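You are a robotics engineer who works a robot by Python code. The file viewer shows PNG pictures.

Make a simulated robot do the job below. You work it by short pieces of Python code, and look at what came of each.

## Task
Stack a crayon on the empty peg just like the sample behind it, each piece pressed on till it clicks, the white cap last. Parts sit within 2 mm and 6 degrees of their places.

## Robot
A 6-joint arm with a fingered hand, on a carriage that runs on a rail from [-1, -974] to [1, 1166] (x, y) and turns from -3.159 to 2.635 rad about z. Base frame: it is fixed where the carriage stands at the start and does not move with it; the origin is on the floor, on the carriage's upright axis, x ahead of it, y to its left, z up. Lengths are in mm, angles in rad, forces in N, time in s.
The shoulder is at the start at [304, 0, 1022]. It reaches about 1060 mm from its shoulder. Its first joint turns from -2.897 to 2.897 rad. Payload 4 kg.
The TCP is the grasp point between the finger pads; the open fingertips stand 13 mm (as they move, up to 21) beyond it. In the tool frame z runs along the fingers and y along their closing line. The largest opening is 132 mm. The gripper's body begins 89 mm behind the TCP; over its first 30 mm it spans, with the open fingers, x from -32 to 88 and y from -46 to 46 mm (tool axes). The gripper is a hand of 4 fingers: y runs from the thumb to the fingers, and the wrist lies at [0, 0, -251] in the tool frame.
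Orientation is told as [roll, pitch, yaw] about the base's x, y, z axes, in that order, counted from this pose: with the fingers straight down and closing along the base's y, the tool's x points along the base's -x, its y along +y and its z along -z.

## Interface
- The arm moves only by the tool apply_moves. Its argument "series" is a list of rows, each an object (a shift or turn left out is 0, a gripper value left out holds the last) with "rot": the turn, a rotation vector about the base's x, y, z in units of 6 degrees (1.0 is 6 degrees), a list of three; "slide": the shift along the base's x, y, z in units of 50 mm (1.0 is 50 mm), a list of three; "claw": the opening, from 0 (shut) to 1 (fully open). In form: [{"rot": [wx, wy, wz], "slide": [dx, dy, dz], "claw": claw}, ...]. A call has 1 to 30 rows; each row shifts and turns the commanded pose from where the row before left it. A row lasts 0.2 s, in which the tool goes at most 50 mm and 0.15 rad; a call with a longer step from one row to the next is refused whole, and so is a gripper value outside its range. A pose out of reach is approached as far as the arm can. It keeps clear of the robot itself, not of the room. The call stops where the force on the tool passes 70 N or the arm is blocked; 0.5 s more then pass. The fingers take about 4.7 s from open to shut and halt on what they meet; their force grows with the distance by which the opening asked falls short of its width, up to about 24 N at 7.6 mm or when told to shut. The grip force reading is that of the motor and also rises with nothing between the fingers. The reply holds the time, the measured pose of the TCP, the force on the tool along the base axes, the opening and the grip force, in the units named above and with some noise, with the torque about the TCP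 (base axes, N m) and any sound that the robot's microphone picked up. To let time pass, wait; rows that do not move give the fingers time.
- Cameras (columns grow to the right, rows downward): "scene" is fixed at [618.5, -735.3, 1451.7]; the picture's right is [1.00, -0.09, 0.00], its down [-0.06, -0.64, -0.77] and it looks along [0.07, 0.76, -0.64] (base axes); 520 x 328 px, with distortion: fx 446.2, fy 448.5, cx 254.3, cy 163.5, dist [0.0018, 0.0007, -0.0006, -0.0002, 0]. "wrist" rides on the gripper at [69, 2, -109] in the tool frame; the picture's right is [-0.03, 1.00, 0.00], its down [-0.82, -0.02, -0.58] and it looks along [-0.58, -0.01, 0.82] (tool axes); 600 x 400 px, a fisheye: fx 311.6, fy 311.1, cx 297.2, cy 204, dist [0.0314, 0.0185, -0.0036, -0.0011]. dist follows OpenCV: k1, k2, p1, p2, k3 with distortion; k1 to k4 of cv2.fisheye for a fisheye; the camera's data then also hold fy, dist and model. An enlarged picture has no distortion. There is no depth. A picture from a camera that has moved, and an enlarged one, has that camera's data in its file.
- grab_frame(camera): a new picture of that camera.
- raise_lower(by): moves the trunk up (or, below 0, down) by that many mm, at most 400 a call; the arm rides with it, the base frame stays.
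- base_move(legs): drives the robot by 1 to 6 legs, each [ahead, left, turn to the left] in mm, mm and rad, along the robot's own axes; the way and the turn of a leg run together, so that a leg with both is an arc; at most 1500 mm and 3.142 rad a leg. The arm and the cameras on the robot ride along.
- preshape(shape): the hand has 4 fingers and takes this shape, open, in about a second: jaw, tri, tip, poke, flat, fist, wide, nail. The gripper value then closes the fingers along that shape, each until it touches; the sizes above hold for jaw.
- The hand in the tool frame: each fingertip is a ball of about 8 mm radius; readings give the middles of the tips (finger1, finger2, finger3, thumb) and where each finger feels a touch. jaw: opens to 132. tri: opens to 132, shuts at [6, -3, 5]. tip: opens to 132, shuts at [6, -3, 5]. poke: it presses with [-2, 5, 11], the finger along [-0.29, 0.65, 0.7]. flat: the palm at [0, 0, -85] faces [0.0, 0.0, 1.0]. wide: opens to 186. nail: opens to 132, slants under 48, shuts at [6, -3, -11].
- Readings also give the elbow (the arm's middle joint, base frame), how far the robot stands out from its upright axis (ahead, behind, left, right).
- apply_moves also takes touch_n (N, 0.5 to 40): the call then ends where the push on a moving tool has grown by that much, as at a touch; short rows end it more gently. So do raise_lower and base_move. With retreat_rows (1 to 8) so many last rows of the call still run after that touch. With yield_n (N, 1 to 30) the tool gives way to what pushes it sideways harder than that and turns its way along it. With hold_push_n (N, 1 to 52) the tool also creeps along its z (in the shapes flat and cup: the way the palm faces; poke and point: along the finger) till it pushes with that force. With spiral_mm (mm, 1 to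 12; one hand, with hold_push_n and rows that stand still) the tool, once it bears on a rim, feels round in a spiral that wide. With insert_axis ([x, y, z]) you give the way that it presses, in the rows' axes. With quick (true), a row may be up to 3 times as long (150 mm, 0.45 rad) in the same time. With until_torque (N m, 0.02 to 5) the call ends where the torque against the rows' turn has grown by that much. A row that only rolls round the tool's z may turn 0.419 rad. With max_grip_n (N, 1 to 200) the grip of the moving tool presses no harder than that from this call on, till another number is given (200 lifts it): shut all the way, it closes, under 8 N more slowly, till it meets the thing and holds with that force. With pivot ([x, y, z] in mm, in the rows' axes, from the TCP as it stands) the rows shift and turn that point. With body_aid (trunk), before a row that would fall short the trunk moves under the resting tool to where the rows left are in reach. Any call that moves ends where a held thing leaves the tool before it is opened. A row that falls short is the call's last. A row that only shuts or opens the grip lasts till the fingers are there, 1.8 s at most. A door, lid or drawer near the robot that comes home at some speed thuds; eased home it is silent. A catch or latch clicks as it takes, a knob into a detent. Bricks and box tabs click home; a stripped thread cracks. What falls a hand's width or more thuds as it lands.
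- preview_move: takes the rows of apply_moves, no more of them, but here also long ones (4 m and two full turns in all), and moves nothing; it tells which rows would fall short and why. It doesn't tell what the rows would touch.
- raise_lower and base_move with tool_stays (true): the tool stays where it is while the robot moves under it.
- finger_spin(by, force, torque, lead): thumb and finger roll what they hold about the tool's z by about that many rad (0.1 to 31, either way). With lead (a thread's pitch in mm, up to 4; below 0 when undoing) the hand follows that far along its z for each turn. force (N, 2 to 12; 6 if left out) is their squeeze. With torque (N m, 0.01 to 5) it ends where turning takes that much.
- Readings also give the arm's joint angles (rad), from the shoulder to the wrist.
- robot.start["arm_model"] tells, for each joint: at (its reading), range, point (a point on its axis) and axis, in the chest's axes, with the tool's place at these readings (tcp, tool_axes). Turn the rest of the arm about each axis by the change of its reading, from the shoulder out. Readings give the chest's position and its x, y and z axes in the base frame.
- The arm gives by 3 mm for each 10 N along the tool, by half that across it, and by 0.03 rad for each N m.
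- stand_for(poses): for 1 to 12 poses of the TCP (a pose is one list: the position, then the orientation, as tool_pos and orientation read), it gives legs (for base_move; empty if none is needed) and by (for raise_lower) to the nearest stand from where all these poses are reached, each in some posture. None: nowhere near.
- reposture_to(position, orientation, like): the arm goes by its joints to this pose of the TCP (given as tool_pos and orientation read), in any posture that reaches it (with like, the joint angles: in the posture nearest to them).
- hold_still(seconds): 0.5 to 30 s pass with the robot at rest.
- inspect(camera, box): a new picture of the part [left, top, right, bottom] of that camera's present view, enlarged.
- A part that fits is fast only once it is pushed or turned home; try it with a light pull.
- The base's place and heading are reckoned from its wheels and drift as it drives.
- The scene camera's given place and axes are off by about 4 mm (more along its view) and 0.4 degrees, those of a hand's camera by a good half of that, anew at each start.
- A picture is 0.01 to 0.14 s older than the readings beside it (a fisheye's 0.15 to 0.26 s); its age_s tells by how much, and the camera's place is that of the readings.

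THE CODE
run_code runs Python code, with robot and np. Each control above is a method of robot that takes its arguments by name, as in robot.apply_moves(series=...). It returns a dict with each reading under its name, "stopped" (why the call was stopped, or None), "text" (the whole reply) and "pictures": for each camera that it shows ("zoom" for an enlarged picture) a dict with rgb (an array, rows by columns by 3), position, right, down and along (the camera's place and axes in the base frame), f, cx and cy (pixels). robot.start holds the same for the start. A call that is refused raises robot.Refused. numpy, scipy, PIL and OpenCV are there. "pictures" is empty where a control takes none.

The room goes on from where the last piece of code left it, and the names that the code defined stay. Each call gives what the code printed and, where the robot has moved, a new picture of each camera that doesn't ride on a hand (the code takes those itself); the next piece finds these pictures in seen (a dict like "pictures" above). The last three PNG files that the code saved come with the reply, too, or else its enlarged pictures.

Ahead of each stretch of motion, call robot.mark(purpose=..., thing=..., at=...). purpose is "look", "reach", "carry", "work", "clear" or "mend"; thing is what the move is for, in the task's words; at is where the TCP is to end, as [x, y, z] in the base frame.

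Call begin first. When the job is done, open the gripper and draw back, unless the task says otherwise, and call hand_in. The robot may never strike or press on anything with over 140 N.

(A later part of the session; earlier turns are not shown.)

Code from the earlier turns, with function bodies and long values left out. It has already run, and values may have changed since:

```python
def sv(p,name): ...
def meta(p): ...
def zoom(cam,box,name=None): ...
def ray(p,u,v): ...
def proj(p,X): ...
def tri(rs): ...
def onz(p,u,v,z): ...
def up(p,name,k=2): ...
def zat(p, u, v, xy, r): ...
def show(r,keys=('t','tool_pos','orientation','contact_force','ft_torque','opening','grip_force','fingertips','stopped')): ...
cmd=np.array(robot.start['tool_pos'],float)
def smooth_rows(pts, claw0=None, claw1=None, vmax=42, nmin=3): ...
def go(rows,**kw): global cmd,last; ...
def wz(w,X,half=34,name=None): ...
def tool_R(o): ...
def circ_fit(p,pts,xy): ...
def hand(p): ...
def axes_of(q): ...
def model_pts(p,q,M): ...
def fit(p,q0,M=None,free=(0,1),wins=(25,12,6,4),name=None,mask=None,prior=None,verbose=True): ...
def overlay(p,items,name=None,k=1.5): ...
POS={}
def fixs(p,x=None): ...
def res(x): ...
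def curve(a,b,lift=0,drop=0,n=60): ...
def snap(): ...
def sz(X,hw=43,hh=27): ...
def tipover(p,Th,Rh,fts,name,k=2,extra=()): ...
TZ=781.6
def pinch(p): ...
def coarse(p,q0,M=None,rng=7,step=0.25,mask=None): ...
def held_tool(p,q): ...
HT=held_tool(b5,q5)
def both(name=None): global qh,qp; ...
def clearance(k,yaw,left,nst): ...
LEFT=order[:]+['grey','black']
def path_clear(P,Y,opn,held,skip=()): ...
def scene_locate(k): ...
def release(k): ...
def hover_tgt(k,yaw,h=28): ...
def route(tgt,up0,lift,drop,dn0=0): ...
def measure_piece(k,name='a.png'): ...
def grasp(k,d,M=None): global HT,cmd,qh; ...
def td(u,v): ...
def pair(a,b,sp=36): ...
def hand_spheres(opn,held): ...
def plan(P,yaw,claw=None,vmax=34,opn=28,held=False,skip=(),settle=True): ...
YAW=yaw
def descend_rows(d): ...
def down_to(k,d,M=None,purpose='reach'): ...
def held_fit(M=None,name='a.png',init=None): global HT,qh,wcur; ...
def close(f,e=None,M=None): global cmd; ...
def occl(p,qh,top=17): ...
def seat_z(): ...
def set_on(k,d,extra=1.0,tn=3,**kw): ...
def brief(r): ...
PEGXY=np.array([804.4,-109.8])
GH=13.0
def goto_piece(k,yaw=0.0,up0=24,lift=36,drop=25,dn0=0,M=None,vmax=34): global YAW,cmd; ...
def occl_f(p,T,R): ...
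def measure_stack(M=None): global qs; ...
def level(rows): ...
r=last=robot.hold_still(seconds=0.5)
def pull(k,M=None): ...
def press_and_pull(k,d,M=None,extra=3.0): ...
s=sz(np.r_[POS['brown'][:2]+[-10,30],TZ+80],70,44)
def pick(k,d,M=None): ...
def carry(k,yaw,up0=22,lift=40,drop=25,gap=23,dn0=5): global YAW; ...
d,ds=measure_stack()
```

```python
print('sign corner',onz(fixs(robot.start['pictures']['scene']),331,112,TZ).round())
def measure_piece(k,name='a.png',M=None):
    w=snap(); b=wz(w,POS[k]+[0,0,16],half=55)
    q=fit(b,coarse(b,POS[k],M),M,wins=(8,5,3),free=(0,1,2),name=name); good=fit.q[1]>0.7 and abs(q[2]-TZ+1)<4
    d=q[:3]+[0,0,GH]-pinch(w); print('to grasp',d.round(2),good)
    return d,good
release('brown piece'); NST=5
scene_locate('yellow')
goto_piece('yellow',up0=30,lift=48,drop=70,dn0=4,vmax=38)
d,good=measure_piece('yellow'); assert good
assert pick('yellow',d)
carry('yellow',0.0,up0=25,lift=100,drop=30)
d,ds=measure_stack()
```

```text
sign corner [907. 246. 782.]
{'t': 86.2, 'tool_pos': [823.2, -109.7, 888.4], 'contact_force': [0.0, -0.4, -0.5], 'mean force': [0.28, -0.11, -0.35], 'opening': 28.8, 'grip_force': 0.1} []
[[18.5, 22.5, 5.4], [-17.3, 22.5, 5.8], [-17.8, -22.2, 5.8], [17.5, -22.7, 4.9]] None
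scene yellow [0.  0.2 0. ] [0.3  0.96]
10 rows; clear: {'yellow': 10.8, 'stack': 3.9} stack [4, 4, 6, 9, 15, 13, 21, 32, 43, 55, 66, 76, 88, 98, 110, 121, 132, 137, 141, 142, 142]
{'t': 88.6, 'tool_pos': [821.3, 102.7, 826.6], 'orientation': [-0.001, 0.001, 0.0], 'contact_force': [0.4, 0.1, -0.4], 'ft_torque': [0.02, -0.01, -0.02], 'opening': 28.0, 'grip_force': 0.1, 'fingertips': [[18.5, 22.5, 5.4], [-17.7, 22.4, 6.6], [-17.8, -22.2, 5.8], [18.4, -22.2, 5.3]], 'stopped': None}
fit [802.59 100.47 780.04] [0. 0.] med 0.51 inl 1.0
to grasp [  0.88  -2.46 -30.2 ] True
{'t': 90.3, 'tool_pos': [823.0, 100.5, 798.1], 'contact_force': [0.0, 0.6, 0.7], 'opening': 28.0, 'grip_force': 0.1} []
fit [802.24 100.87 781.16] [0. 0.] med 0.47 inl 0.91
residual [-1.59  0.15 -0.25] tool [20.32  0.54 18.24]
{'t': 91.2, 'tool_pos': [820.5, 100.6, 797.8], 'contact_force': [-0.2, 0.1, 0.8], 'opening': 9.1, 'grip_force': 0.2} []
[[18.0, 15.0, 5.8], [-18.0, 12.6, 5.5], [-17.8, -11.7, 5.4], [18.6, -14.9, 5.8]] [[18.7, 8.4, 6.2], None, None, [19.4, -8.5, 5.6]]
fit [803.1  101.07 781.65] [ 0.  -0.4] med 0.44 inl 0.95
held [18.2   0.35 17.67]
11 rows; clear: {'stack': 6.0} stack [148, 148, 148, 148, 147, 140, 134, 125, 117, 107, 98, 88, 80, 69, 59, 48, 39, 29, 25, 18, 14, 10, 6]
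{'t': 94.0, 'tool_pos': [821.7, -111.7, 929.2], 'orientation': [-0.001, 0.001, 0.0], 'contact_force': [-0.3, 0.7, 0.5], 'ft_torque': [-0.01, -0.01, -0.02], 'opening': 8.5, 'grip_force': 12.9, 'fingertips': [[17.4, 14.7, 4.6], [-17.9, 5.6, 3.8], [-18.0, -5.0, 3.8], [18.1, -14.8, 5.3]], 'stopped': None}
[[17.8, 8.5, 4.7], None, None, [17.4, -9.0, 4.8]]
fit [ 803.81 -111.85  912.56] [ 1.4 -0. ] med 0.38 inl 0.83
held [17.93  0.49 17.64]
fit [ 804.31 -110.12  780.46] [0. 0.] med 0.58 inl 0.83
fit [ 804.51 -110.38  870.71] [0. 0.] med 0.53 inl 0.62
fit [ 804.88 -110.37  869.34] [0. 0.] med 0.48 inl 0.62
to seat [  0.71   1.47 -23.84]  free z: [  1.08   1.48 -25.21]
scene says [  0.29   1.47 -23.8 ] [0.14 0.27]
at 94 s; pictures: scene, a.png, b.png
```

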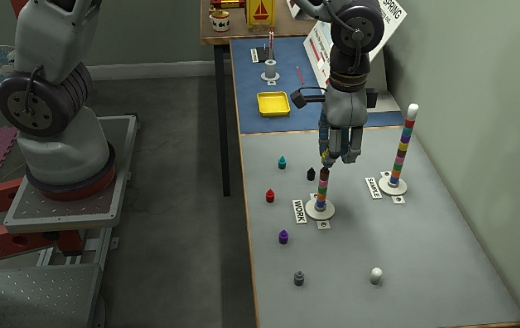

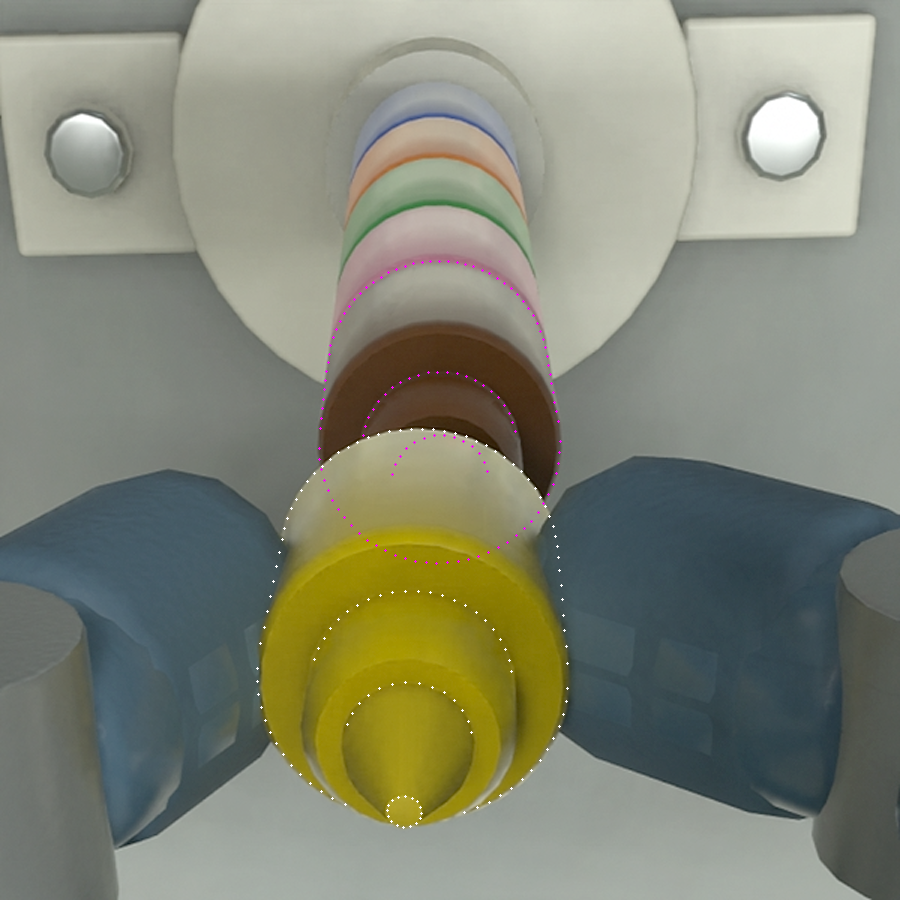

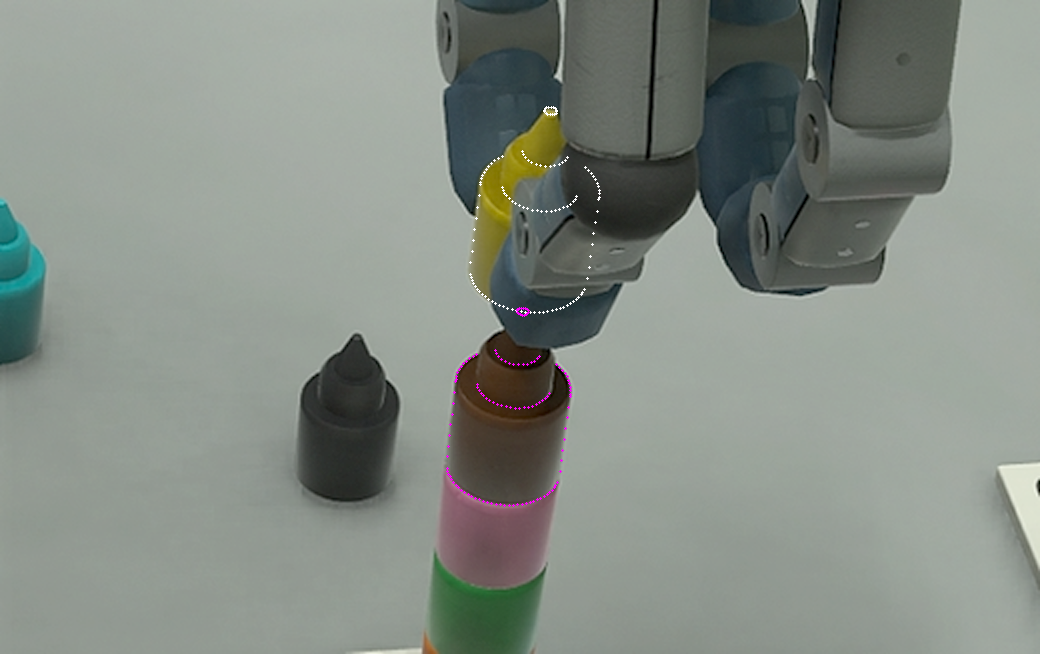

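```python
def close(f,e=None,M=None):
    global cmd
    r=go([{'claw':0.0}] if e is None else [{'slide':(np.array(e)*0.85/50).tolist()},{'claw':0.0}],max_grip_n=f); brief(r); print(r['fingertips'],r.get('touch'))
    ok=held_fit(M); cmd=(np.array(r['tool_pos'])+hand(wcur)[0]-[0,0.0,0.5])/2
    return ok and r['stopped'] is None and r.get('touch') is not None and r['grip_force']>5
print(press_and_pull('yellow',0.6*d+0.4*ds))
```

```text
{'t': 96.2, 'tool_pos': [822.7, -110.4, 904.8], 'contact_force': [0.1, -0.5, 2.2], 'opening': 8.6, 'grip_force': 13.1, 'stopped': "stopped in row 7: the force on the tool changed by as much as was asked; the commanded pose now lies on the row's line, as far along as the tool got"} ['heard: snap']
[[18.2, 8.9, 5.5], None, None, [18.1, -7.8, 5.1]]
fit [ 804.61 -110.33  888.98] [ 0.2 -0.2] med 0.29 inl 0.89
held [17.85  0.47 17.11]
{'t': 97.1, 'tool_pos': [823.0, -110.5, 906.7], 'contact_force': [0.1, -0.3, -1.2], 'mean force': [-0.27, -0.17, -0.95], 'opening': 8.5, 'grip_force': 13.2} []
fit [ 804.63 -110.    888.8 ] [-0.1 -0.3] med 0.43 inl 0.88
held [17.81  0.54 17.94]
hand rose on it by 0.84
True
at 97 s; pictures: scene, a.png, b.png
```

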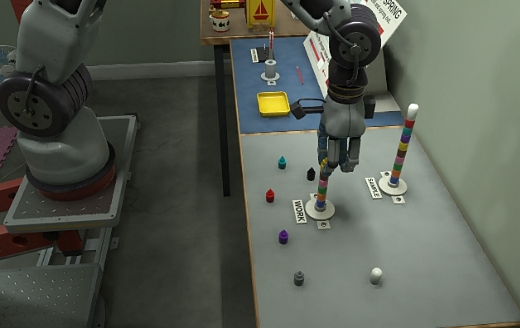

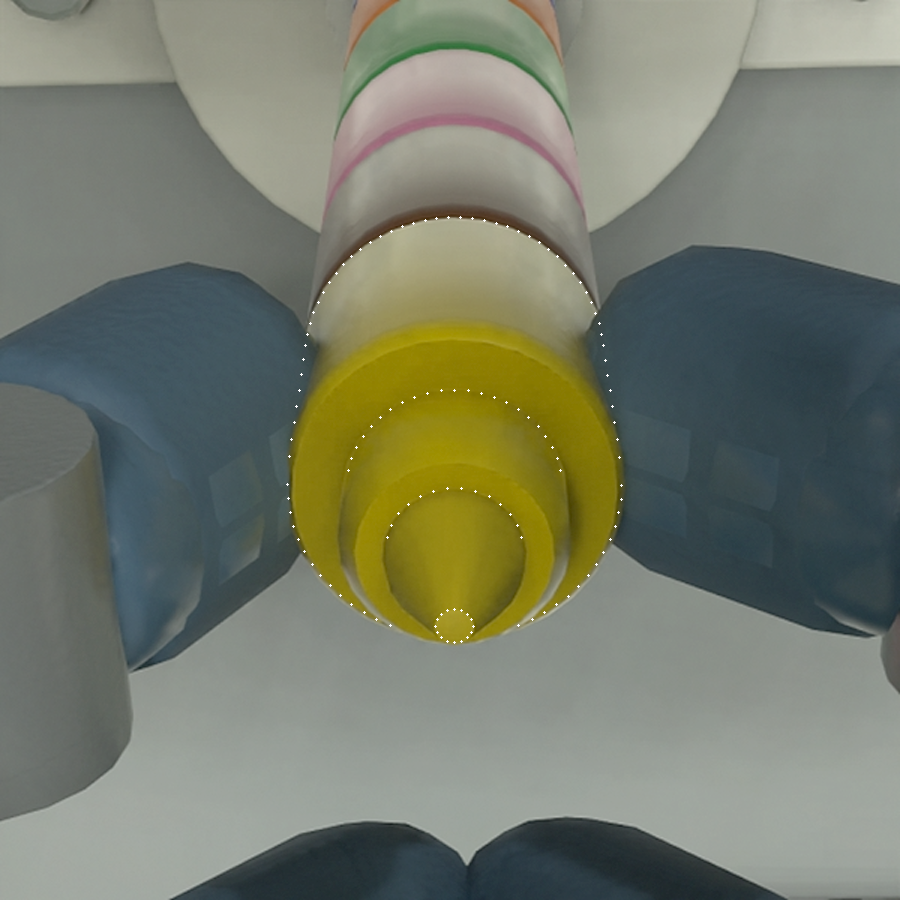

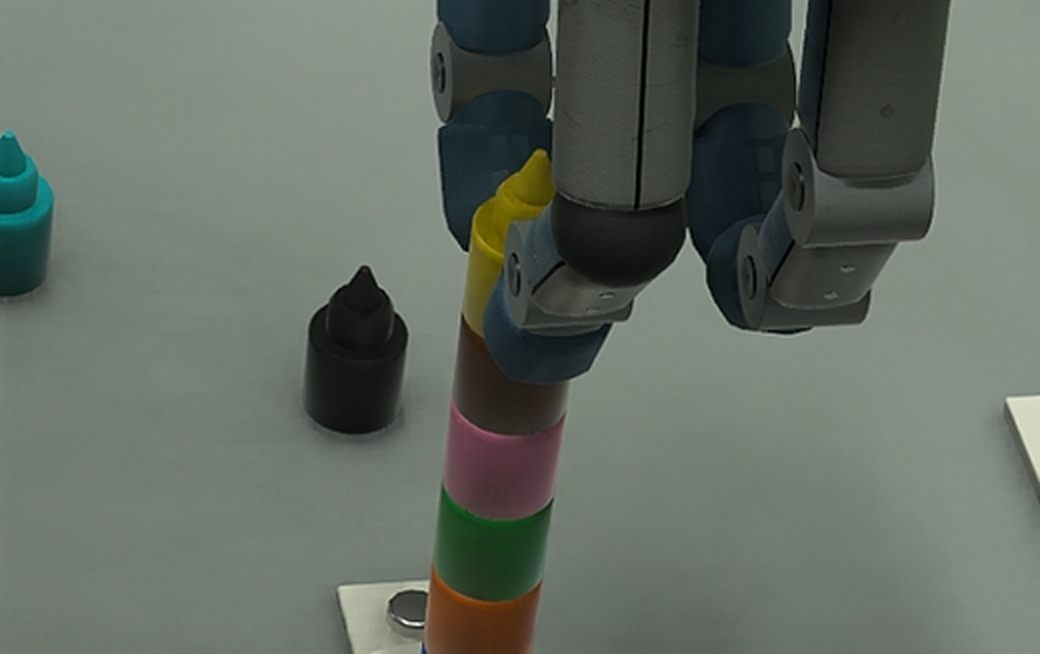

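```python
release('yellow piece'); NST=6
scene_locate('purple')
goto_piece('purple',up0=32,lift=32,drop=70,dn0=55,vmax=34)
d,good=measure_piece('purple'); assert good
assert pick('purple',d)
carry('purple',0.0,up0=95,lift=70,drop=24)
d,ds=measure_stack()
```

```text
{'t': 98.7, 'tool_pos': [823.0, -110.5, 907.1], 'contact_force': [-0.2, 0.4, 0.2], 'mean force': [-0.12, 0.15, -0.21], 'opening': 29.5, 'grip_force': 0.1} []
[[17.1, 23.3, 4.7], [-18.2, 21.9, 4.7], [-17.8, -21.8, 5.3], [18.7, -22.5, 5.4]] None
scene purple [-0.2  0.1  0. ] [0.07 0.88]
10 rows; clear: {'purple': 10.8, 'stack': 3.3} stack [3, 3, 5, 10, 15, 17, 20, 14, 16, 21, 29, 33, 37, 37, 35, 33, 33, 33, 33, 31, 30]
{'t': 101.1, 'tool_pos': [736.6, -179.5, 826.3], 'orientation': [0.001, 0.001, 0.0], 'contact_force': [0.6, -0.1, 0.9], 'ft_torque': [-0.02, 0.02, 0.01], 'opening': 29.8, 'grip_force': 0.0, 'fingertips': [[18.8, 22.8, 4.5], [-18.2, 21.9, 4.7], [-17.8, -21.8, 5.3], [18.7, -22.5, 5.4]], 'stopped': None}
fit [ 719.26 -181.31  780.18] [0. 0.] med 0.5 inl 0.96
to grasp [  1.35  -1.52 -29.37] True
{'t': 102.8, 'tool_pos': [738.1, -181.4, 798.1], 'contact_force': [0.8, -0.2, 0.0], 'opening': 29.8, 'grip_force': 0.1} []
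fit [ 719.93 -180.73  780.64] [0. 0.] med 0.51 inl 0.95
residual [-0.3  -0.24 -0.66] tool [19.02  0.14 18.66]
{'t': 104.9, 'tool_pos': [738.1, -181.4, 798.2], 'contact_force': [0.2, 0.0, -0.2], 'mean force': [0.06, 0.1, 0.02], 'opening': 9.0, 'grip_force': 12.7} []
[[18.3, 12.6, 3.4], [-18.1, 4.1, 5.5], [-18.7, -5.2, 4.7], [19.4, -14.7, 5.6]] [[18.2, 8.1, 4.5], None, None, [19.2, -9.2, 4.2]]
fit [ 720.13 -181.24  782.2 ] [ 2.6 -0.4] med 0.46 inl 0.85
held [18.84 -0.34 17.21]
10 rows; clear: {'stack': 5.5} stack [26, 26, 26, 29, 34, 37, 37, 39, 44, 45, 46, 40, 36, 29, 27, 26, 25, 18, 13, 9, 6]
{'t': 107.4, 'tool_pos': [822.3, -110.5, 946.6], 'orientation': [-0.001, 0.001, 0.0], 'contact_force': [0.1, 0.1, 0.6], 'ft_torque': [0.04, -0.01, 0.0], 'opening': 9.0, 'grip_force': 13.3, 'fingertips': [[18.3, 12.6, 3.4], [-18.1, 4.1, 5.5], [-18.7, -5.2, 4.7], [19.4, -14.7, 5.6]], 'stopped': None}
[[17.6, 7.8, 3.7], None, None, [18.8, -8.1, 3.9]]
fit [ 805.83 -110.82  928.14] [2.1 0.8] med 0.58 inl 0.77
held [18.57 -0.22 18.36]
fit [ 805.48 -110.57  779.44] [0. 0.] med 0.61 inl 0.9
fit [ 805.32 -110.8   888.1 ] [0. 0.] med 0.52 inl 0.62
fit [ 806.21 -110.92  885.81] [0. 0.] med 0.47 inl 0.63
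to seat [-5.100e-01  2.000e-02 -2.204e+01]  free z: [  0.38  -0.1  -24.33]
scene says [ 1.300e-01  2.000e-02 -2.362e+01] [0.09 0.31]
at 107 s; pictures: scene, a.png, b.png
```

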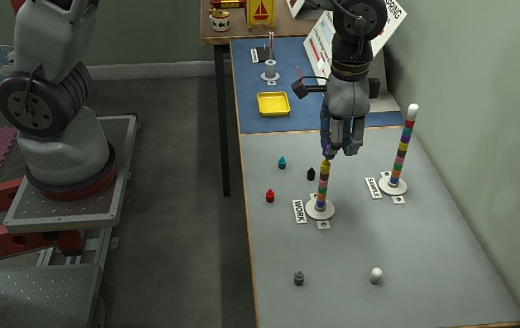

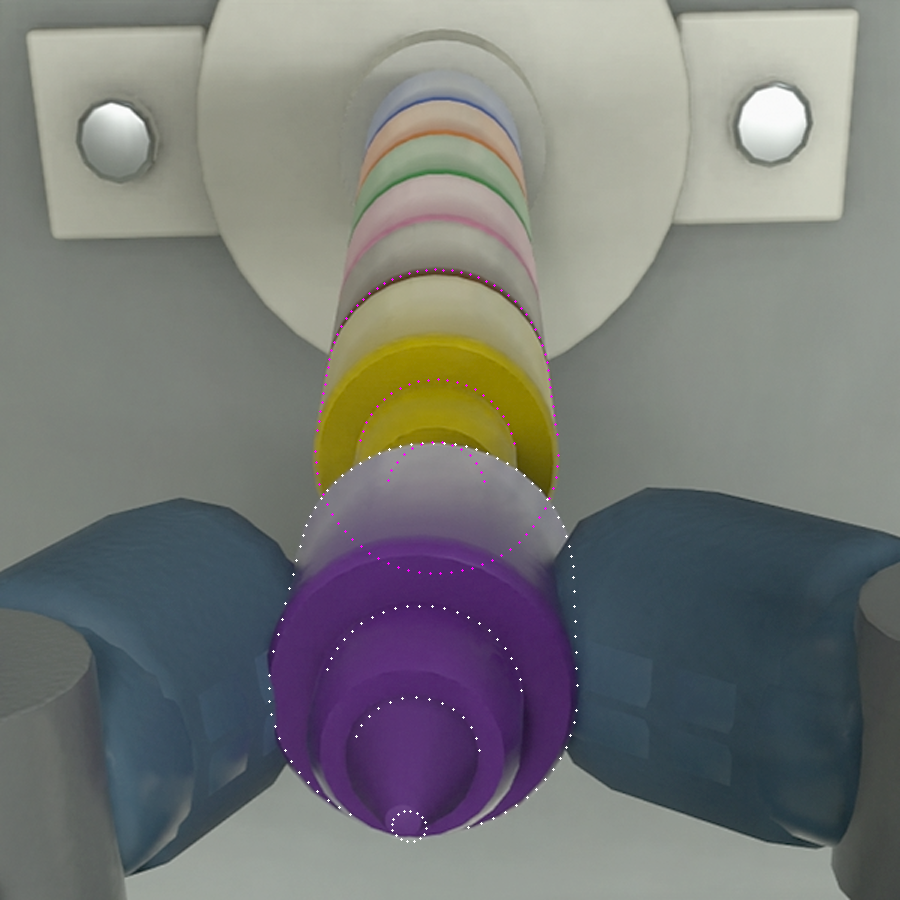

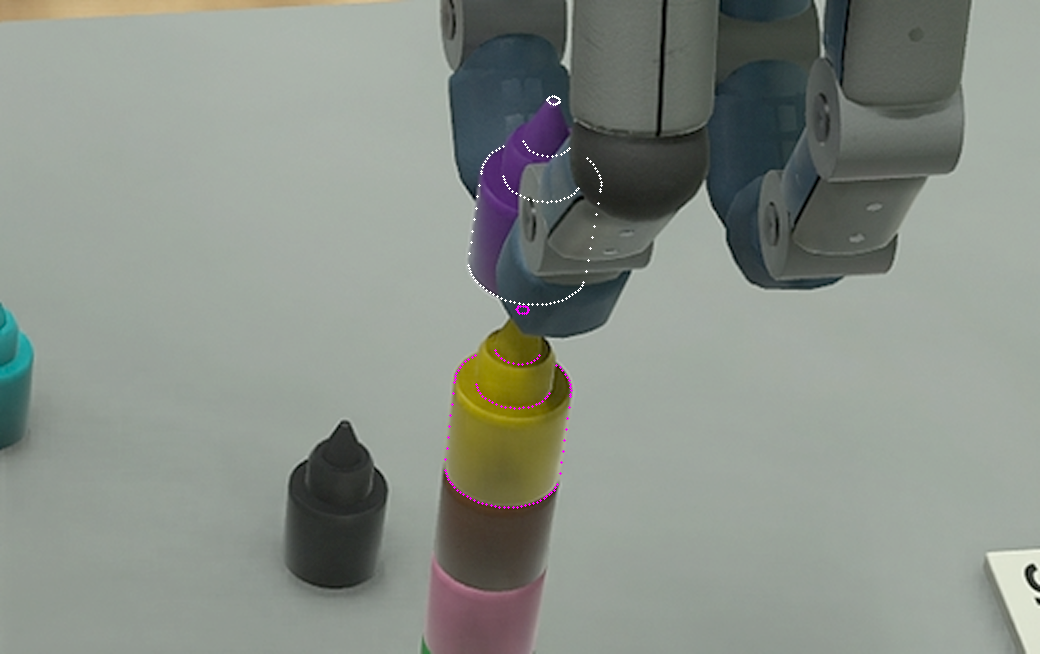

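```python
print(press_and_pull('purple',np.array([0.0,0.3,-23.3])))
```

```text
{'t': 109.6, 'tool_pos': [824.6, -110.3, 923.7], 'contact_force': [-0.3, -1.0, 2.3], 'opening': 9.1, 'grip_force': 13.4, 'stopped': "stopped in row 7: the force on the tool changed by as much as was asked; the commanded pose now lies on the row's line, as far along as the tool got"} ['heard: snap']
[[17.7, 8.0, 3.8], None, None, [19.3, -9.5, 5.3]]
fit [ 805.55 -109.97  906.59] [0.5 0.2] med 0.45 inl 0.84
held [18.94 -0.48 16.94]
{'t': 110.5, 'tool_pos': [823.8, -109.0, 923.5], 'contact_force': [-0.3, -0.1, -2.5], 'mean force': [-0.12, 0.08, -1.95], 'opening': 9.0, 'grip_force': 12.5} []
fit [ 805.37 -109.41  907.24] [0.6 0.1] med 0.41 inl 0.82
held [18.89 -0.44 17.66]
hand rose on it by 0.71
True
at 111 s; pictures: scene, a.png, b.png
```

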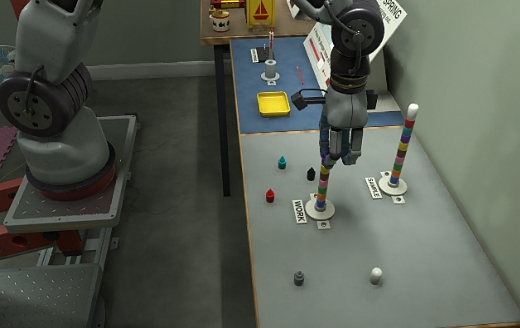

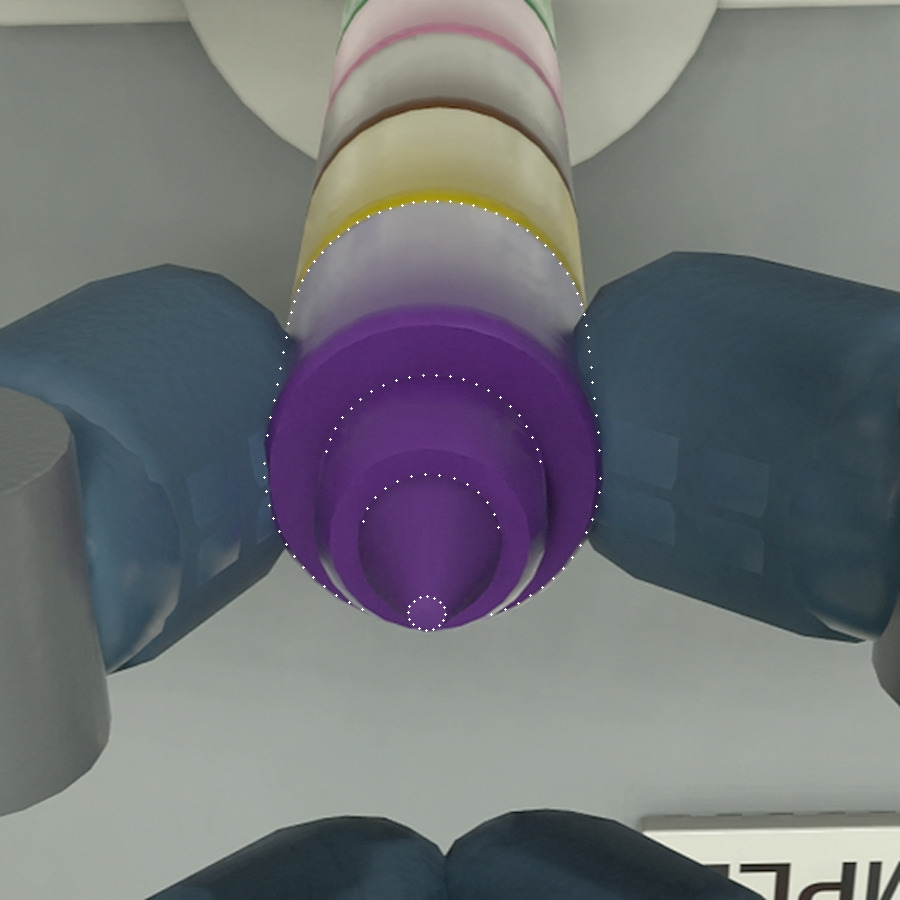

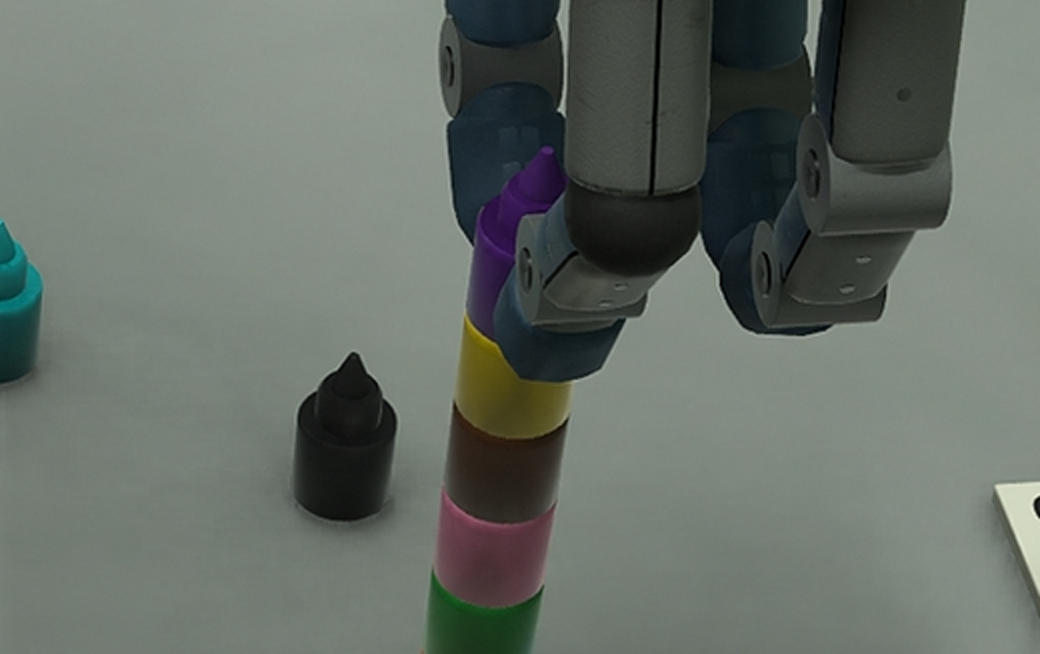

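```python
np.set_printoptions(suppress=True)
release('purple piece'); NST=7; SEAT0=17.0; PEGXY=np.array([804.8,-110.0])
scene_locate('teal')
goto_piece('teal',up0=32,lift=42,drop=85,dn0=35,vmax=38)
d,good=measure_piece('teal'); assert good
print({k:v.round(1) for k,v in path_clear([cmd,cmd+d/2,cmd+d],[0,0,0],29,False).items() if v.min()<30})
assert pick('teal',d)
carry('teal',0.0,up0=65,lift=108,drop=28)
d,ds=measure_stack()
```

```text
{'t': 112.2, 'tool_pos': [824.3, -108.5, 924.8], 'contact_force': [-0.7, 0.3, -0.3], 'mean force': [0.0, 0.03, -0.51], 'opening': 30.3, 'grip_force': 0.1} []
[[18.2, 21.9, 4.0], [-17.6, 23.3, 5.2], [-18.1, -21.9, 5.2], [18.1, -23.2, 5.4]] None
scene teal [0.1 1.  0. ] [0.07 0.96]
10 rows; clear: {'teal': 10.8, 'black': 19.1, 'stack': 2.5} stack [3, 3, 6, 10, 17, 15, 22, 27, 34, 40, 48, 52, 59, 63, 71, 74, 77, 77, 77, 77, 77]
{'t': 114.6, 'tool_pos': [763.6, 34.7, 827.4], 'orientation': [-0.001, 0.001, 0.0], 'contact_force': [0.4, -0.4, 0.0], 'ft_torque': [-0.01, -0.06, 0.02], 'opening': 29.6, 'grip_force': 0.0, 'fingertips': [[18.2, 21.9, 4.0], [-17.6, 23.3, 5.2], [-18.1, -21.9, 5.2], [18.1, -23.2, 5.4]], 'stopped': None}
fit [747.23  33.8  779.79] [0. 0.] med 0.5 inl 0.95
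to grasp [  1.13  -1.05 -30.7 ] True
{'teal': array([10.8,  4.6,  2.6]), 'black': array([19.1, 12.8,  6.6])}
{'t': 116.4, 'tool_pos': [764.7, 33.6, 796.6], 'contact_force': [-0.2, -0.3, -1.0], 'opening': 29.6, 'grip_force': 0.0} []
fit [745.87  33.29 781.45] [0. 0.] med 0.5 inl 0.95
residual [ 0.48  0.77 -0.13] tool [18.24  1.17 18.13]
{'t': 118.3, 'tool_pos': [764.6, 33.6, 796.7], 'contact_force': [0.2, 0.3, -1.0], 'mean force': [-0.09, -0.16, 0.15], 'opening': 7.9, 'grip_force': 12.9} []
[[17.8, 14.2, 4.9], [-18.4, 5.3, 4.5], [-18.5, -4.4, 5.3], [18.0, -14.0, 5.5]] [[17.8, 9.0, 5.3], None, None, [17.8, -8.0, 5.0]]
fit [745.83  32.29 783.08] [-2.3  0.1] med 0.4 inl 0.97
held [18.28  0.17 16.6 ]
11 rows; clear: {'black': 11.2, 'stack': 4.9} stack [84, 84, 84, 84, 84, 84, 84, 80, 78, 73, 71, 65, 62, 55, 49, 42, 36, 29, 25, 17, 13, 9, 5]
{'t': 121.1, 'tool_pos': [823.1, -111.5, 962.6], 'orientation': [0.001, 0.001, 0.0], 'contact_force': [0.2, 0.2, -0.1], 'ft_torque': [-0.01, 0.0, -0.01], 'opening': 7.4, 'grip_force': 12.9, 'fingertips': [[17.8, 14.2, 4.9], [-18.4, 5.3, 4.5], [-18.5, -4.4, 5.3], [18.3, -13.0, 4.6]], 'stopped': None}
[[18.0, 9.7, 5.1], None, None, [18.1, -8.0, 5.4]]
fit [ 804.53 -110.62  946.91] [-0.2  0.2] med 0.46 inl 0.9
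held [18.23  0.63 16.26]
fit [ 804.98 -109.5   779.52] [0. 0.] med 0.58 inl 0.92
fit [ 805.46 -109.75  905.35] [0. 0.] med 0.25 inl 0.6
fit [ 805.41 -109.76  905.49] [0. 0.] med 0.12 inl 0.6
to seat [  0.93   0.86 -23.55]  free z: [  0.88   0.86 -23.42]
scene says [ -0.07   0.86 -22.42] [0.49 0.27]
at 121 s; pictures: scene, a.png, b.png
```

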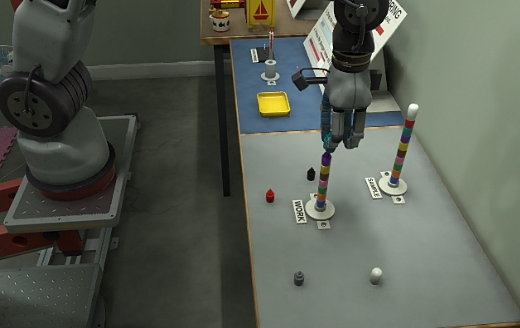

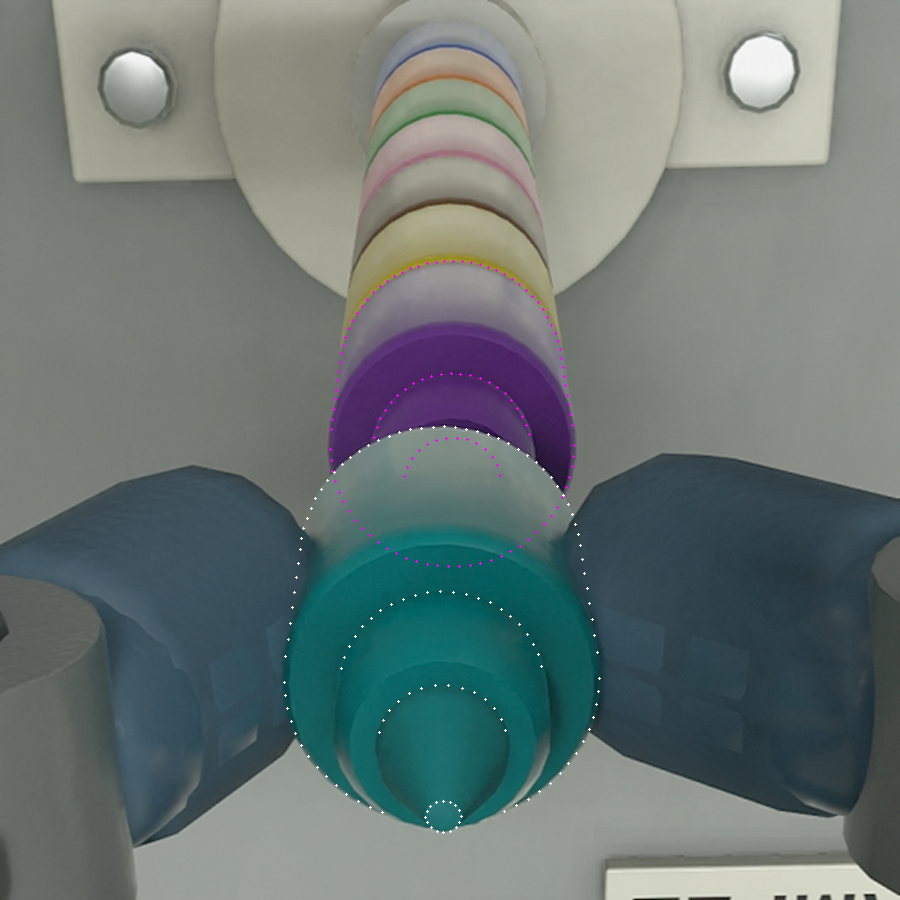

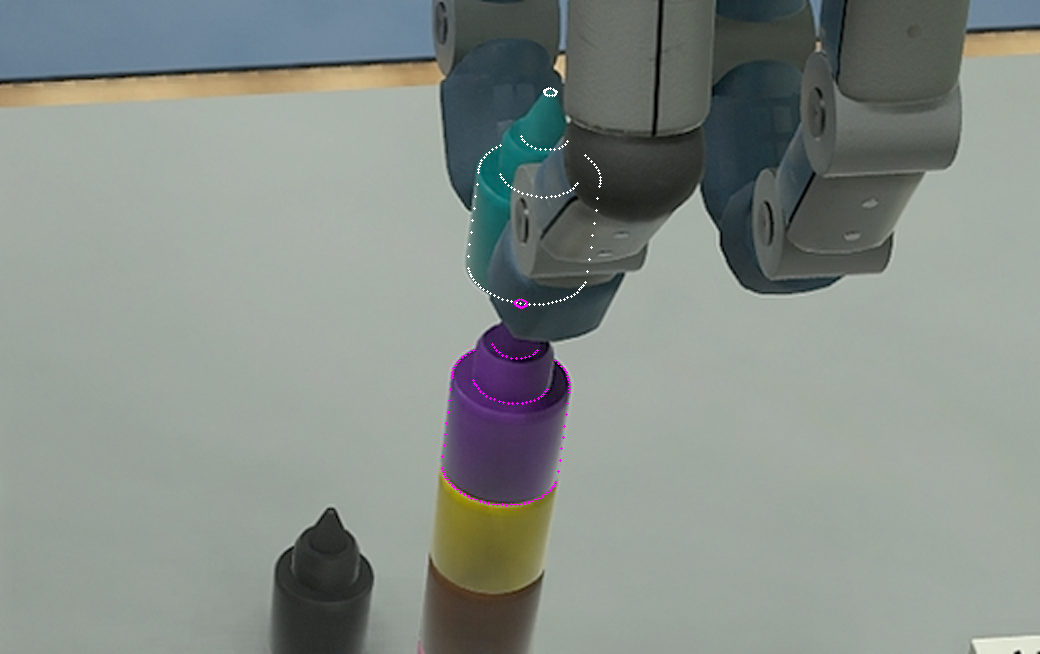

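```python
print(press_and_pull('teal',0.5*d+0.5*ds))
```

```text
{'t': 123.3, 'tool_pos': [823.7, -110.4, 940.4], 'contact_force': [-0.4, 0.0, 1.4], 'opening': 7.9, 'grip_force': 12.5, 'stopped': "stopped in row 7: the force on the tool changed by as much as was asked; the commanded pose now lies on the row's line, as far along as the tool got"} ['heard: snap']
[[17.8, 9.6, 4.2], None, None, [17.9, -8.3, 4.8]]
fit [ 806.05 -110.23  926.34] [0.3 0.5] med 0.4 inl 0.89
held [18.33  0.45 15.63]
{'t': 124.2, 'tool_pos': [824.5, -109.2, 941.1], 'contact_force': [-0.1, -0.8, -1.2], 'mean force': [0.06, -0.13, -1.42], 'opening': 7.8, 'grip_force': 12.9} []
fit [ 805.75 -109.42  925.15] [0.1 0.6] med 0.31 inl 0.92
held [18.23  0.52 16.52]
hand rose on it by 0.89
True
at 124 s; pictures: scene, a.png, b.png
```

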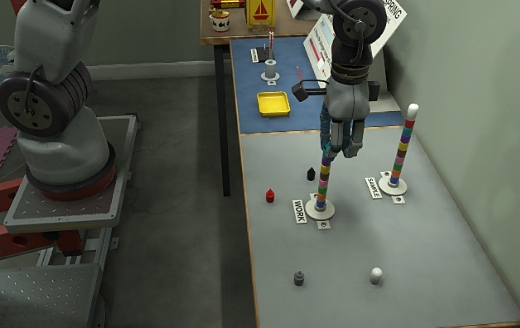

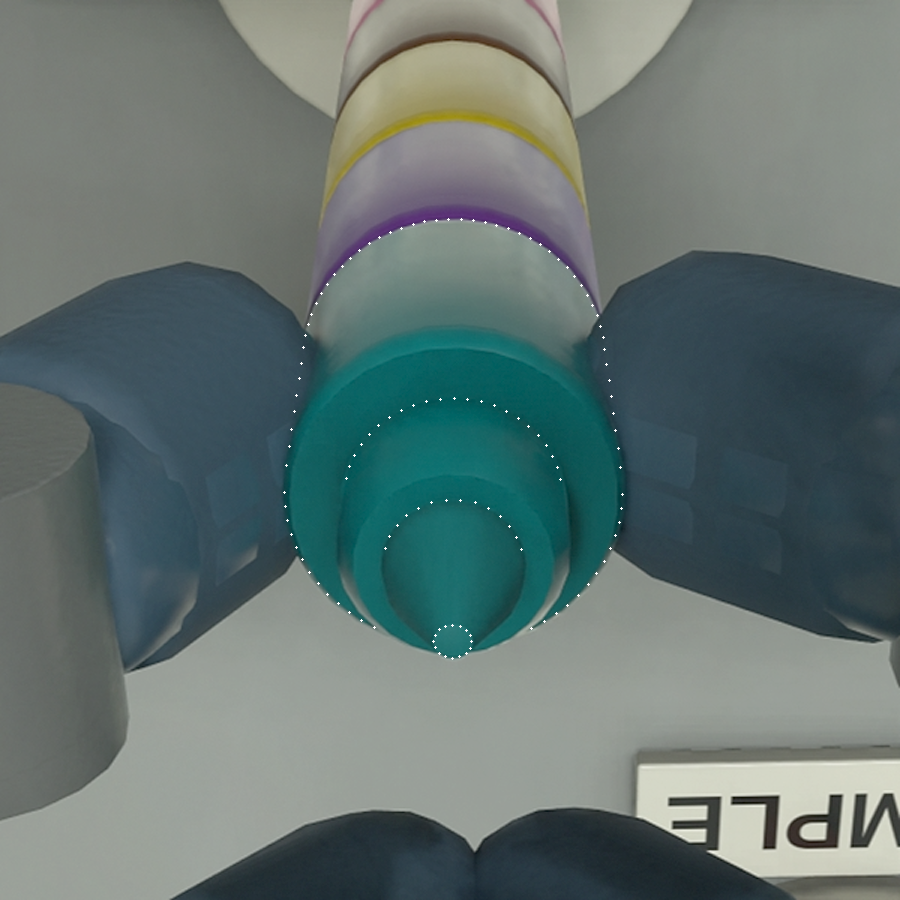

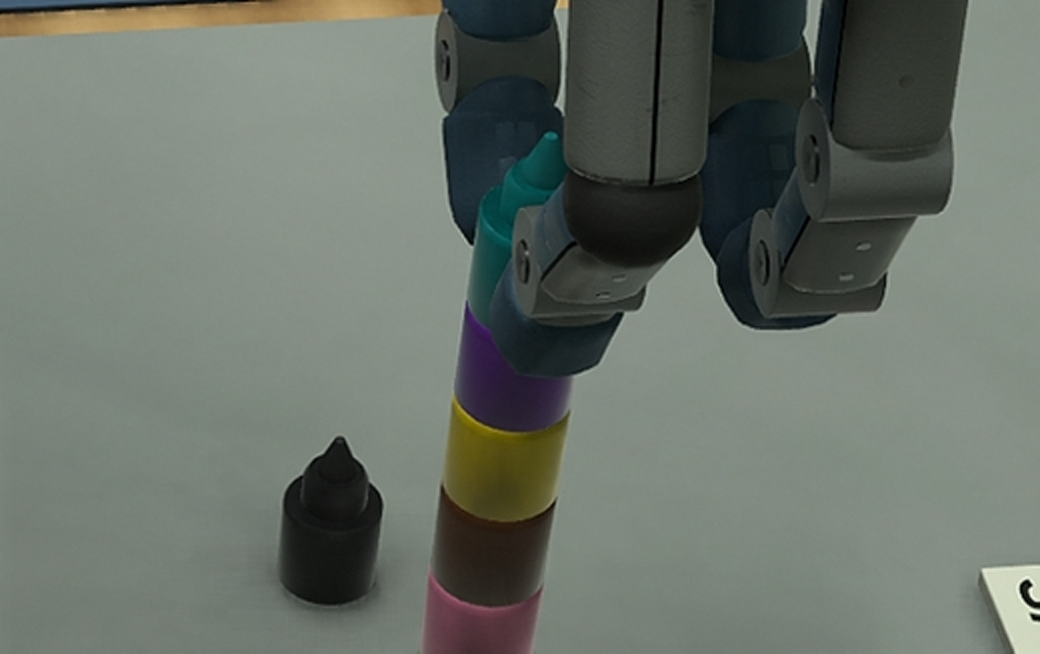

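```python
release('teal piece'); NST=8; SEAT0=17.3
scene_locate('red')
goto_piece('red',up0=34,lift=34,drop=75,dn0=95,vmax=36)
d,good=measure_piece('red'); assert good
print({k:v.round(1) for k,v in path_clear([cmd,cmd+d/2,cmd+d],[0,0,0],29,False).items() if v.min()<30})
assert pick('red',d)
carry('red',0.0,up0=135,lift=66,drop=24)
d,ds=measure_stack()
```

```text
{'t': 125.8, 'tool_pos': [824.6, -109.2, 941.6], 'contact_force': [-0.2, -0.2, 0.5], 'mean force': [0.04, -0.07, -0.39], 'opening': 28.2, 'grip_force': 0.0} []
[[17.6, 23.2, 5.7], [-18.1, 23.6, 4.3], [-17.1, -21.9, 4.2], [17.7, -22.5, 5.8]] None
scene red [-0.   0.5  0. ] [0.27 0.91]
10 rows; clear: {'red': 10.8, 'stack': 3.2} stack [3, 3, 5, 11, 18, 23, 22, 18, 23, 29, 37, 40, 44, 43, 41, 32, 24, 22, 21, 21, 21]
{'t': 128.2, 'tool_pos': [722.8, -70.1, 826.0], 'orientation': [-0.001, -0.001, 0.0], 'contact_force': [-0.3, -0.4, -0.4], 'ft_torque': [0.03, -0.03, 0.01], 'opening': 28.0, 'grip_force': 0.0, 'fingertips': [[17.4, 23.3, 4.7], [-18.1, 23.6, 4.3], [-17.1, -21.9, 4.2], [18.3, -21.8, 5.9]], 'stopped': None}
fit [706.66 -70.59 778.14] [0. 0.] med 0.5 inl 0.94
to grasp [  1.79   0.21 -30.81] True
{'red': array([10.8,  5.2,  3.8]), 'stack': array([21.4, 20.5, 19.6]), 'disc': array([38.7, 29.5, 24.5])}
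{'t': 129.9, 'tool_pos': [726.1, -68.9, 797.0], 'contact_force': [0.8, 0.6, 0.1], 'opening': 28.0, 'grip_force': 0.1} []
fit [707.72 -69.01 781.01] [0. 0.] med 0.51 inl 0.92
residual [-0.73 -1.27  1.06] tool [19.49 -0.88 16.93]
{'t': 131.9, 'tool_pos': [725.4, -68.5, 796.8], 'contact_force': [0.9, 0.3, -0.2], 'opening': 7.6, 'grip_force': 13.1} []
[[18.8, 15.3, 4.7], [-18.0, 4.9, 4.8], [-18.4, -4.8, 4.3], [18.0, -12.9, 5.8]] [[19.0, 8.6, 5.2], None, None, [17.7, -7.6, 4.5]]
fit [707.6  -68.52 780.34] [1.1 0. ] med 0.47 inl 0.94
held [18.14  1.31 16.84]
11 rows; clear: {'stack': 5.1, 'disc': 27.9} stack [21, 21, 21, 21, 21, 22, 27, 34, 42, 42, 45, 44, 44, 38, 33, 25, 23, 24, 25, 18, 13, 9, 5]
{'t': 134.6, 'tool_pos': [822.2, -111.3, 983.3], 'orientation': [0.002, -0.004, -0.001], 'contact_force': [0.0, 0.0, 0.2], 'ft_torque': [-0.04, -0.01, 0.02], 'opening': 7.6, 'grip_force': 13.4, 'fingertips': [[18.8, 15.3, 4.7], [-18.0, 4.9, 4.8], [-18.4, -4.8, 4.3], [18.0, -12.9, 5.8]], 'stopped': None}
[[18.8, 8.6, 4.8], None, None, [18.1, -7.5, 4.7]]
fit [ 804.67 -111.07  968.14] [1.3 0. ] med 0.4 inl 0.88
held [18.22  1.31 16.56]
fit [ 804.9  -110.13  780.28] [0. 0.] med 0.55 inl 0.92
fit [ 805.45 -110.42  924.11] [0. 0.] med 0.43 inl 0.62
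fit [ 805.25 -110.42  924.95] [0. 0.] med 0.43 inl 0.63
to seat [  0.78   0.65 -26.04]  free z: [  0.58   0.65 -25.19]
scene says [  0.03   0.65 -24.37] [0.11 0.26]
at 135 s; pictures: scene, a.png, b.png
```

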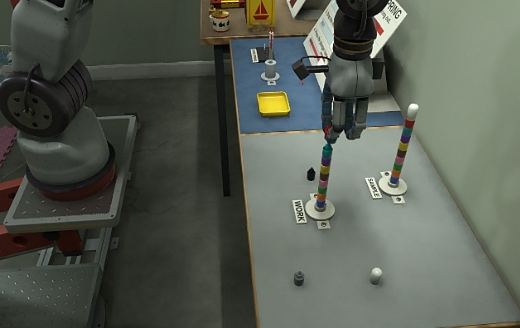

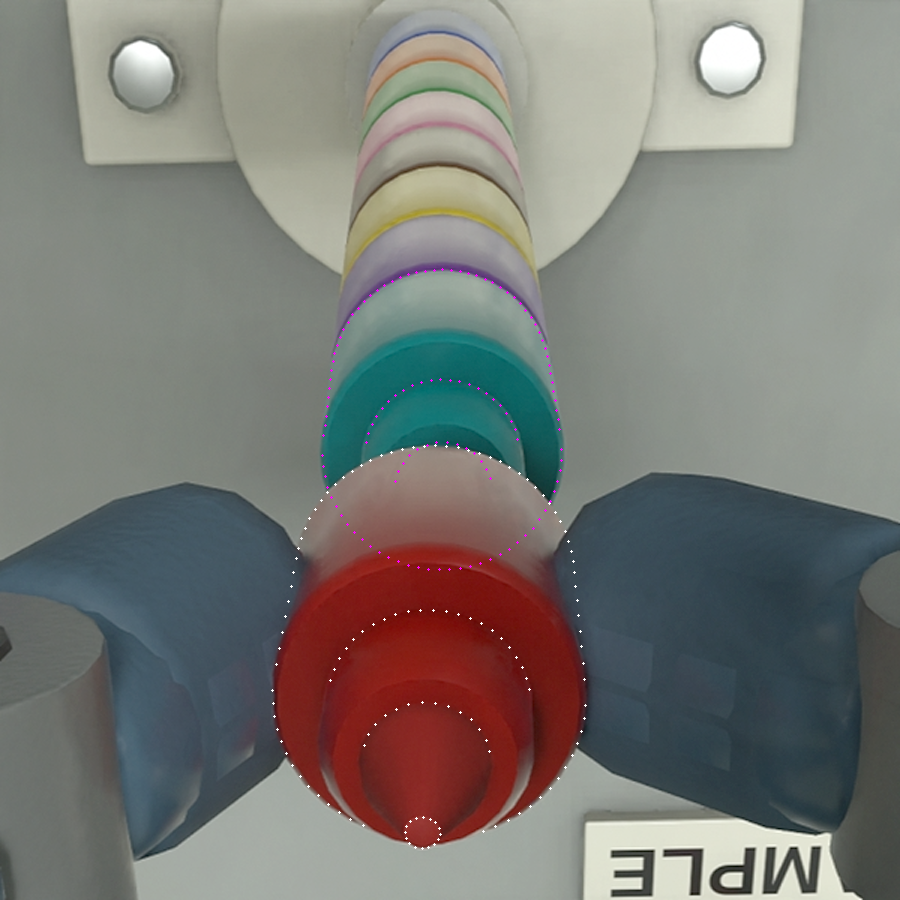

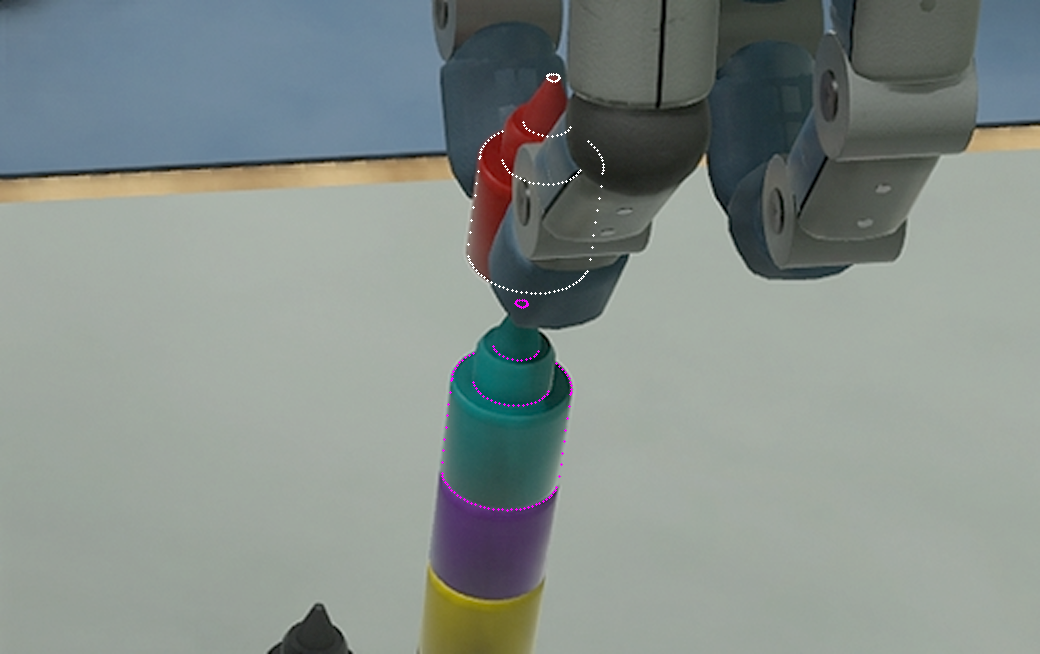

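```python
print(press_and_pull('red',np.array([0.2,0.75,-24.8])))
```

```text
{'t': 136.9, 'tool_pos': [821.5, -111.9, 959.9], 'contact_force': [-0.3, -0.2, 1.8], 'opening': 7.8, 'grip_force': 13.3, 'stopped': "stopped in row 7: the force on the tool changed by as much as was asked; the commanded pose now lies on the row's line, as far along as the tool got"} ['heard: snap']
[[19.0, 10.2, 5.7], None, None, [17.6, -8.6, 4.1]]
fit [ 804.07 -110.4   943.45] [ 0.8 -0.2] med 0.42 inl 0.9
held [18.08  1.24 16.2 ]
{'t': 137.8, 'tool_pos': [822.8, -112.2, 959.7], 'contact_force': [0.5, 0.2, -1.3], 'mean force': [0.44, 0.09, -0.59], 'opening': 7.1, 'grip_force': 12.5} []
fit [ 804.72 -110.18  944.02] [ 0.4 -0.3] med 0.07 inl 0.9
held [18.04  1.55 17.01]
hand rose on it by 0.81
True
at 138 s; pictures: scene, a.png, b.png
```

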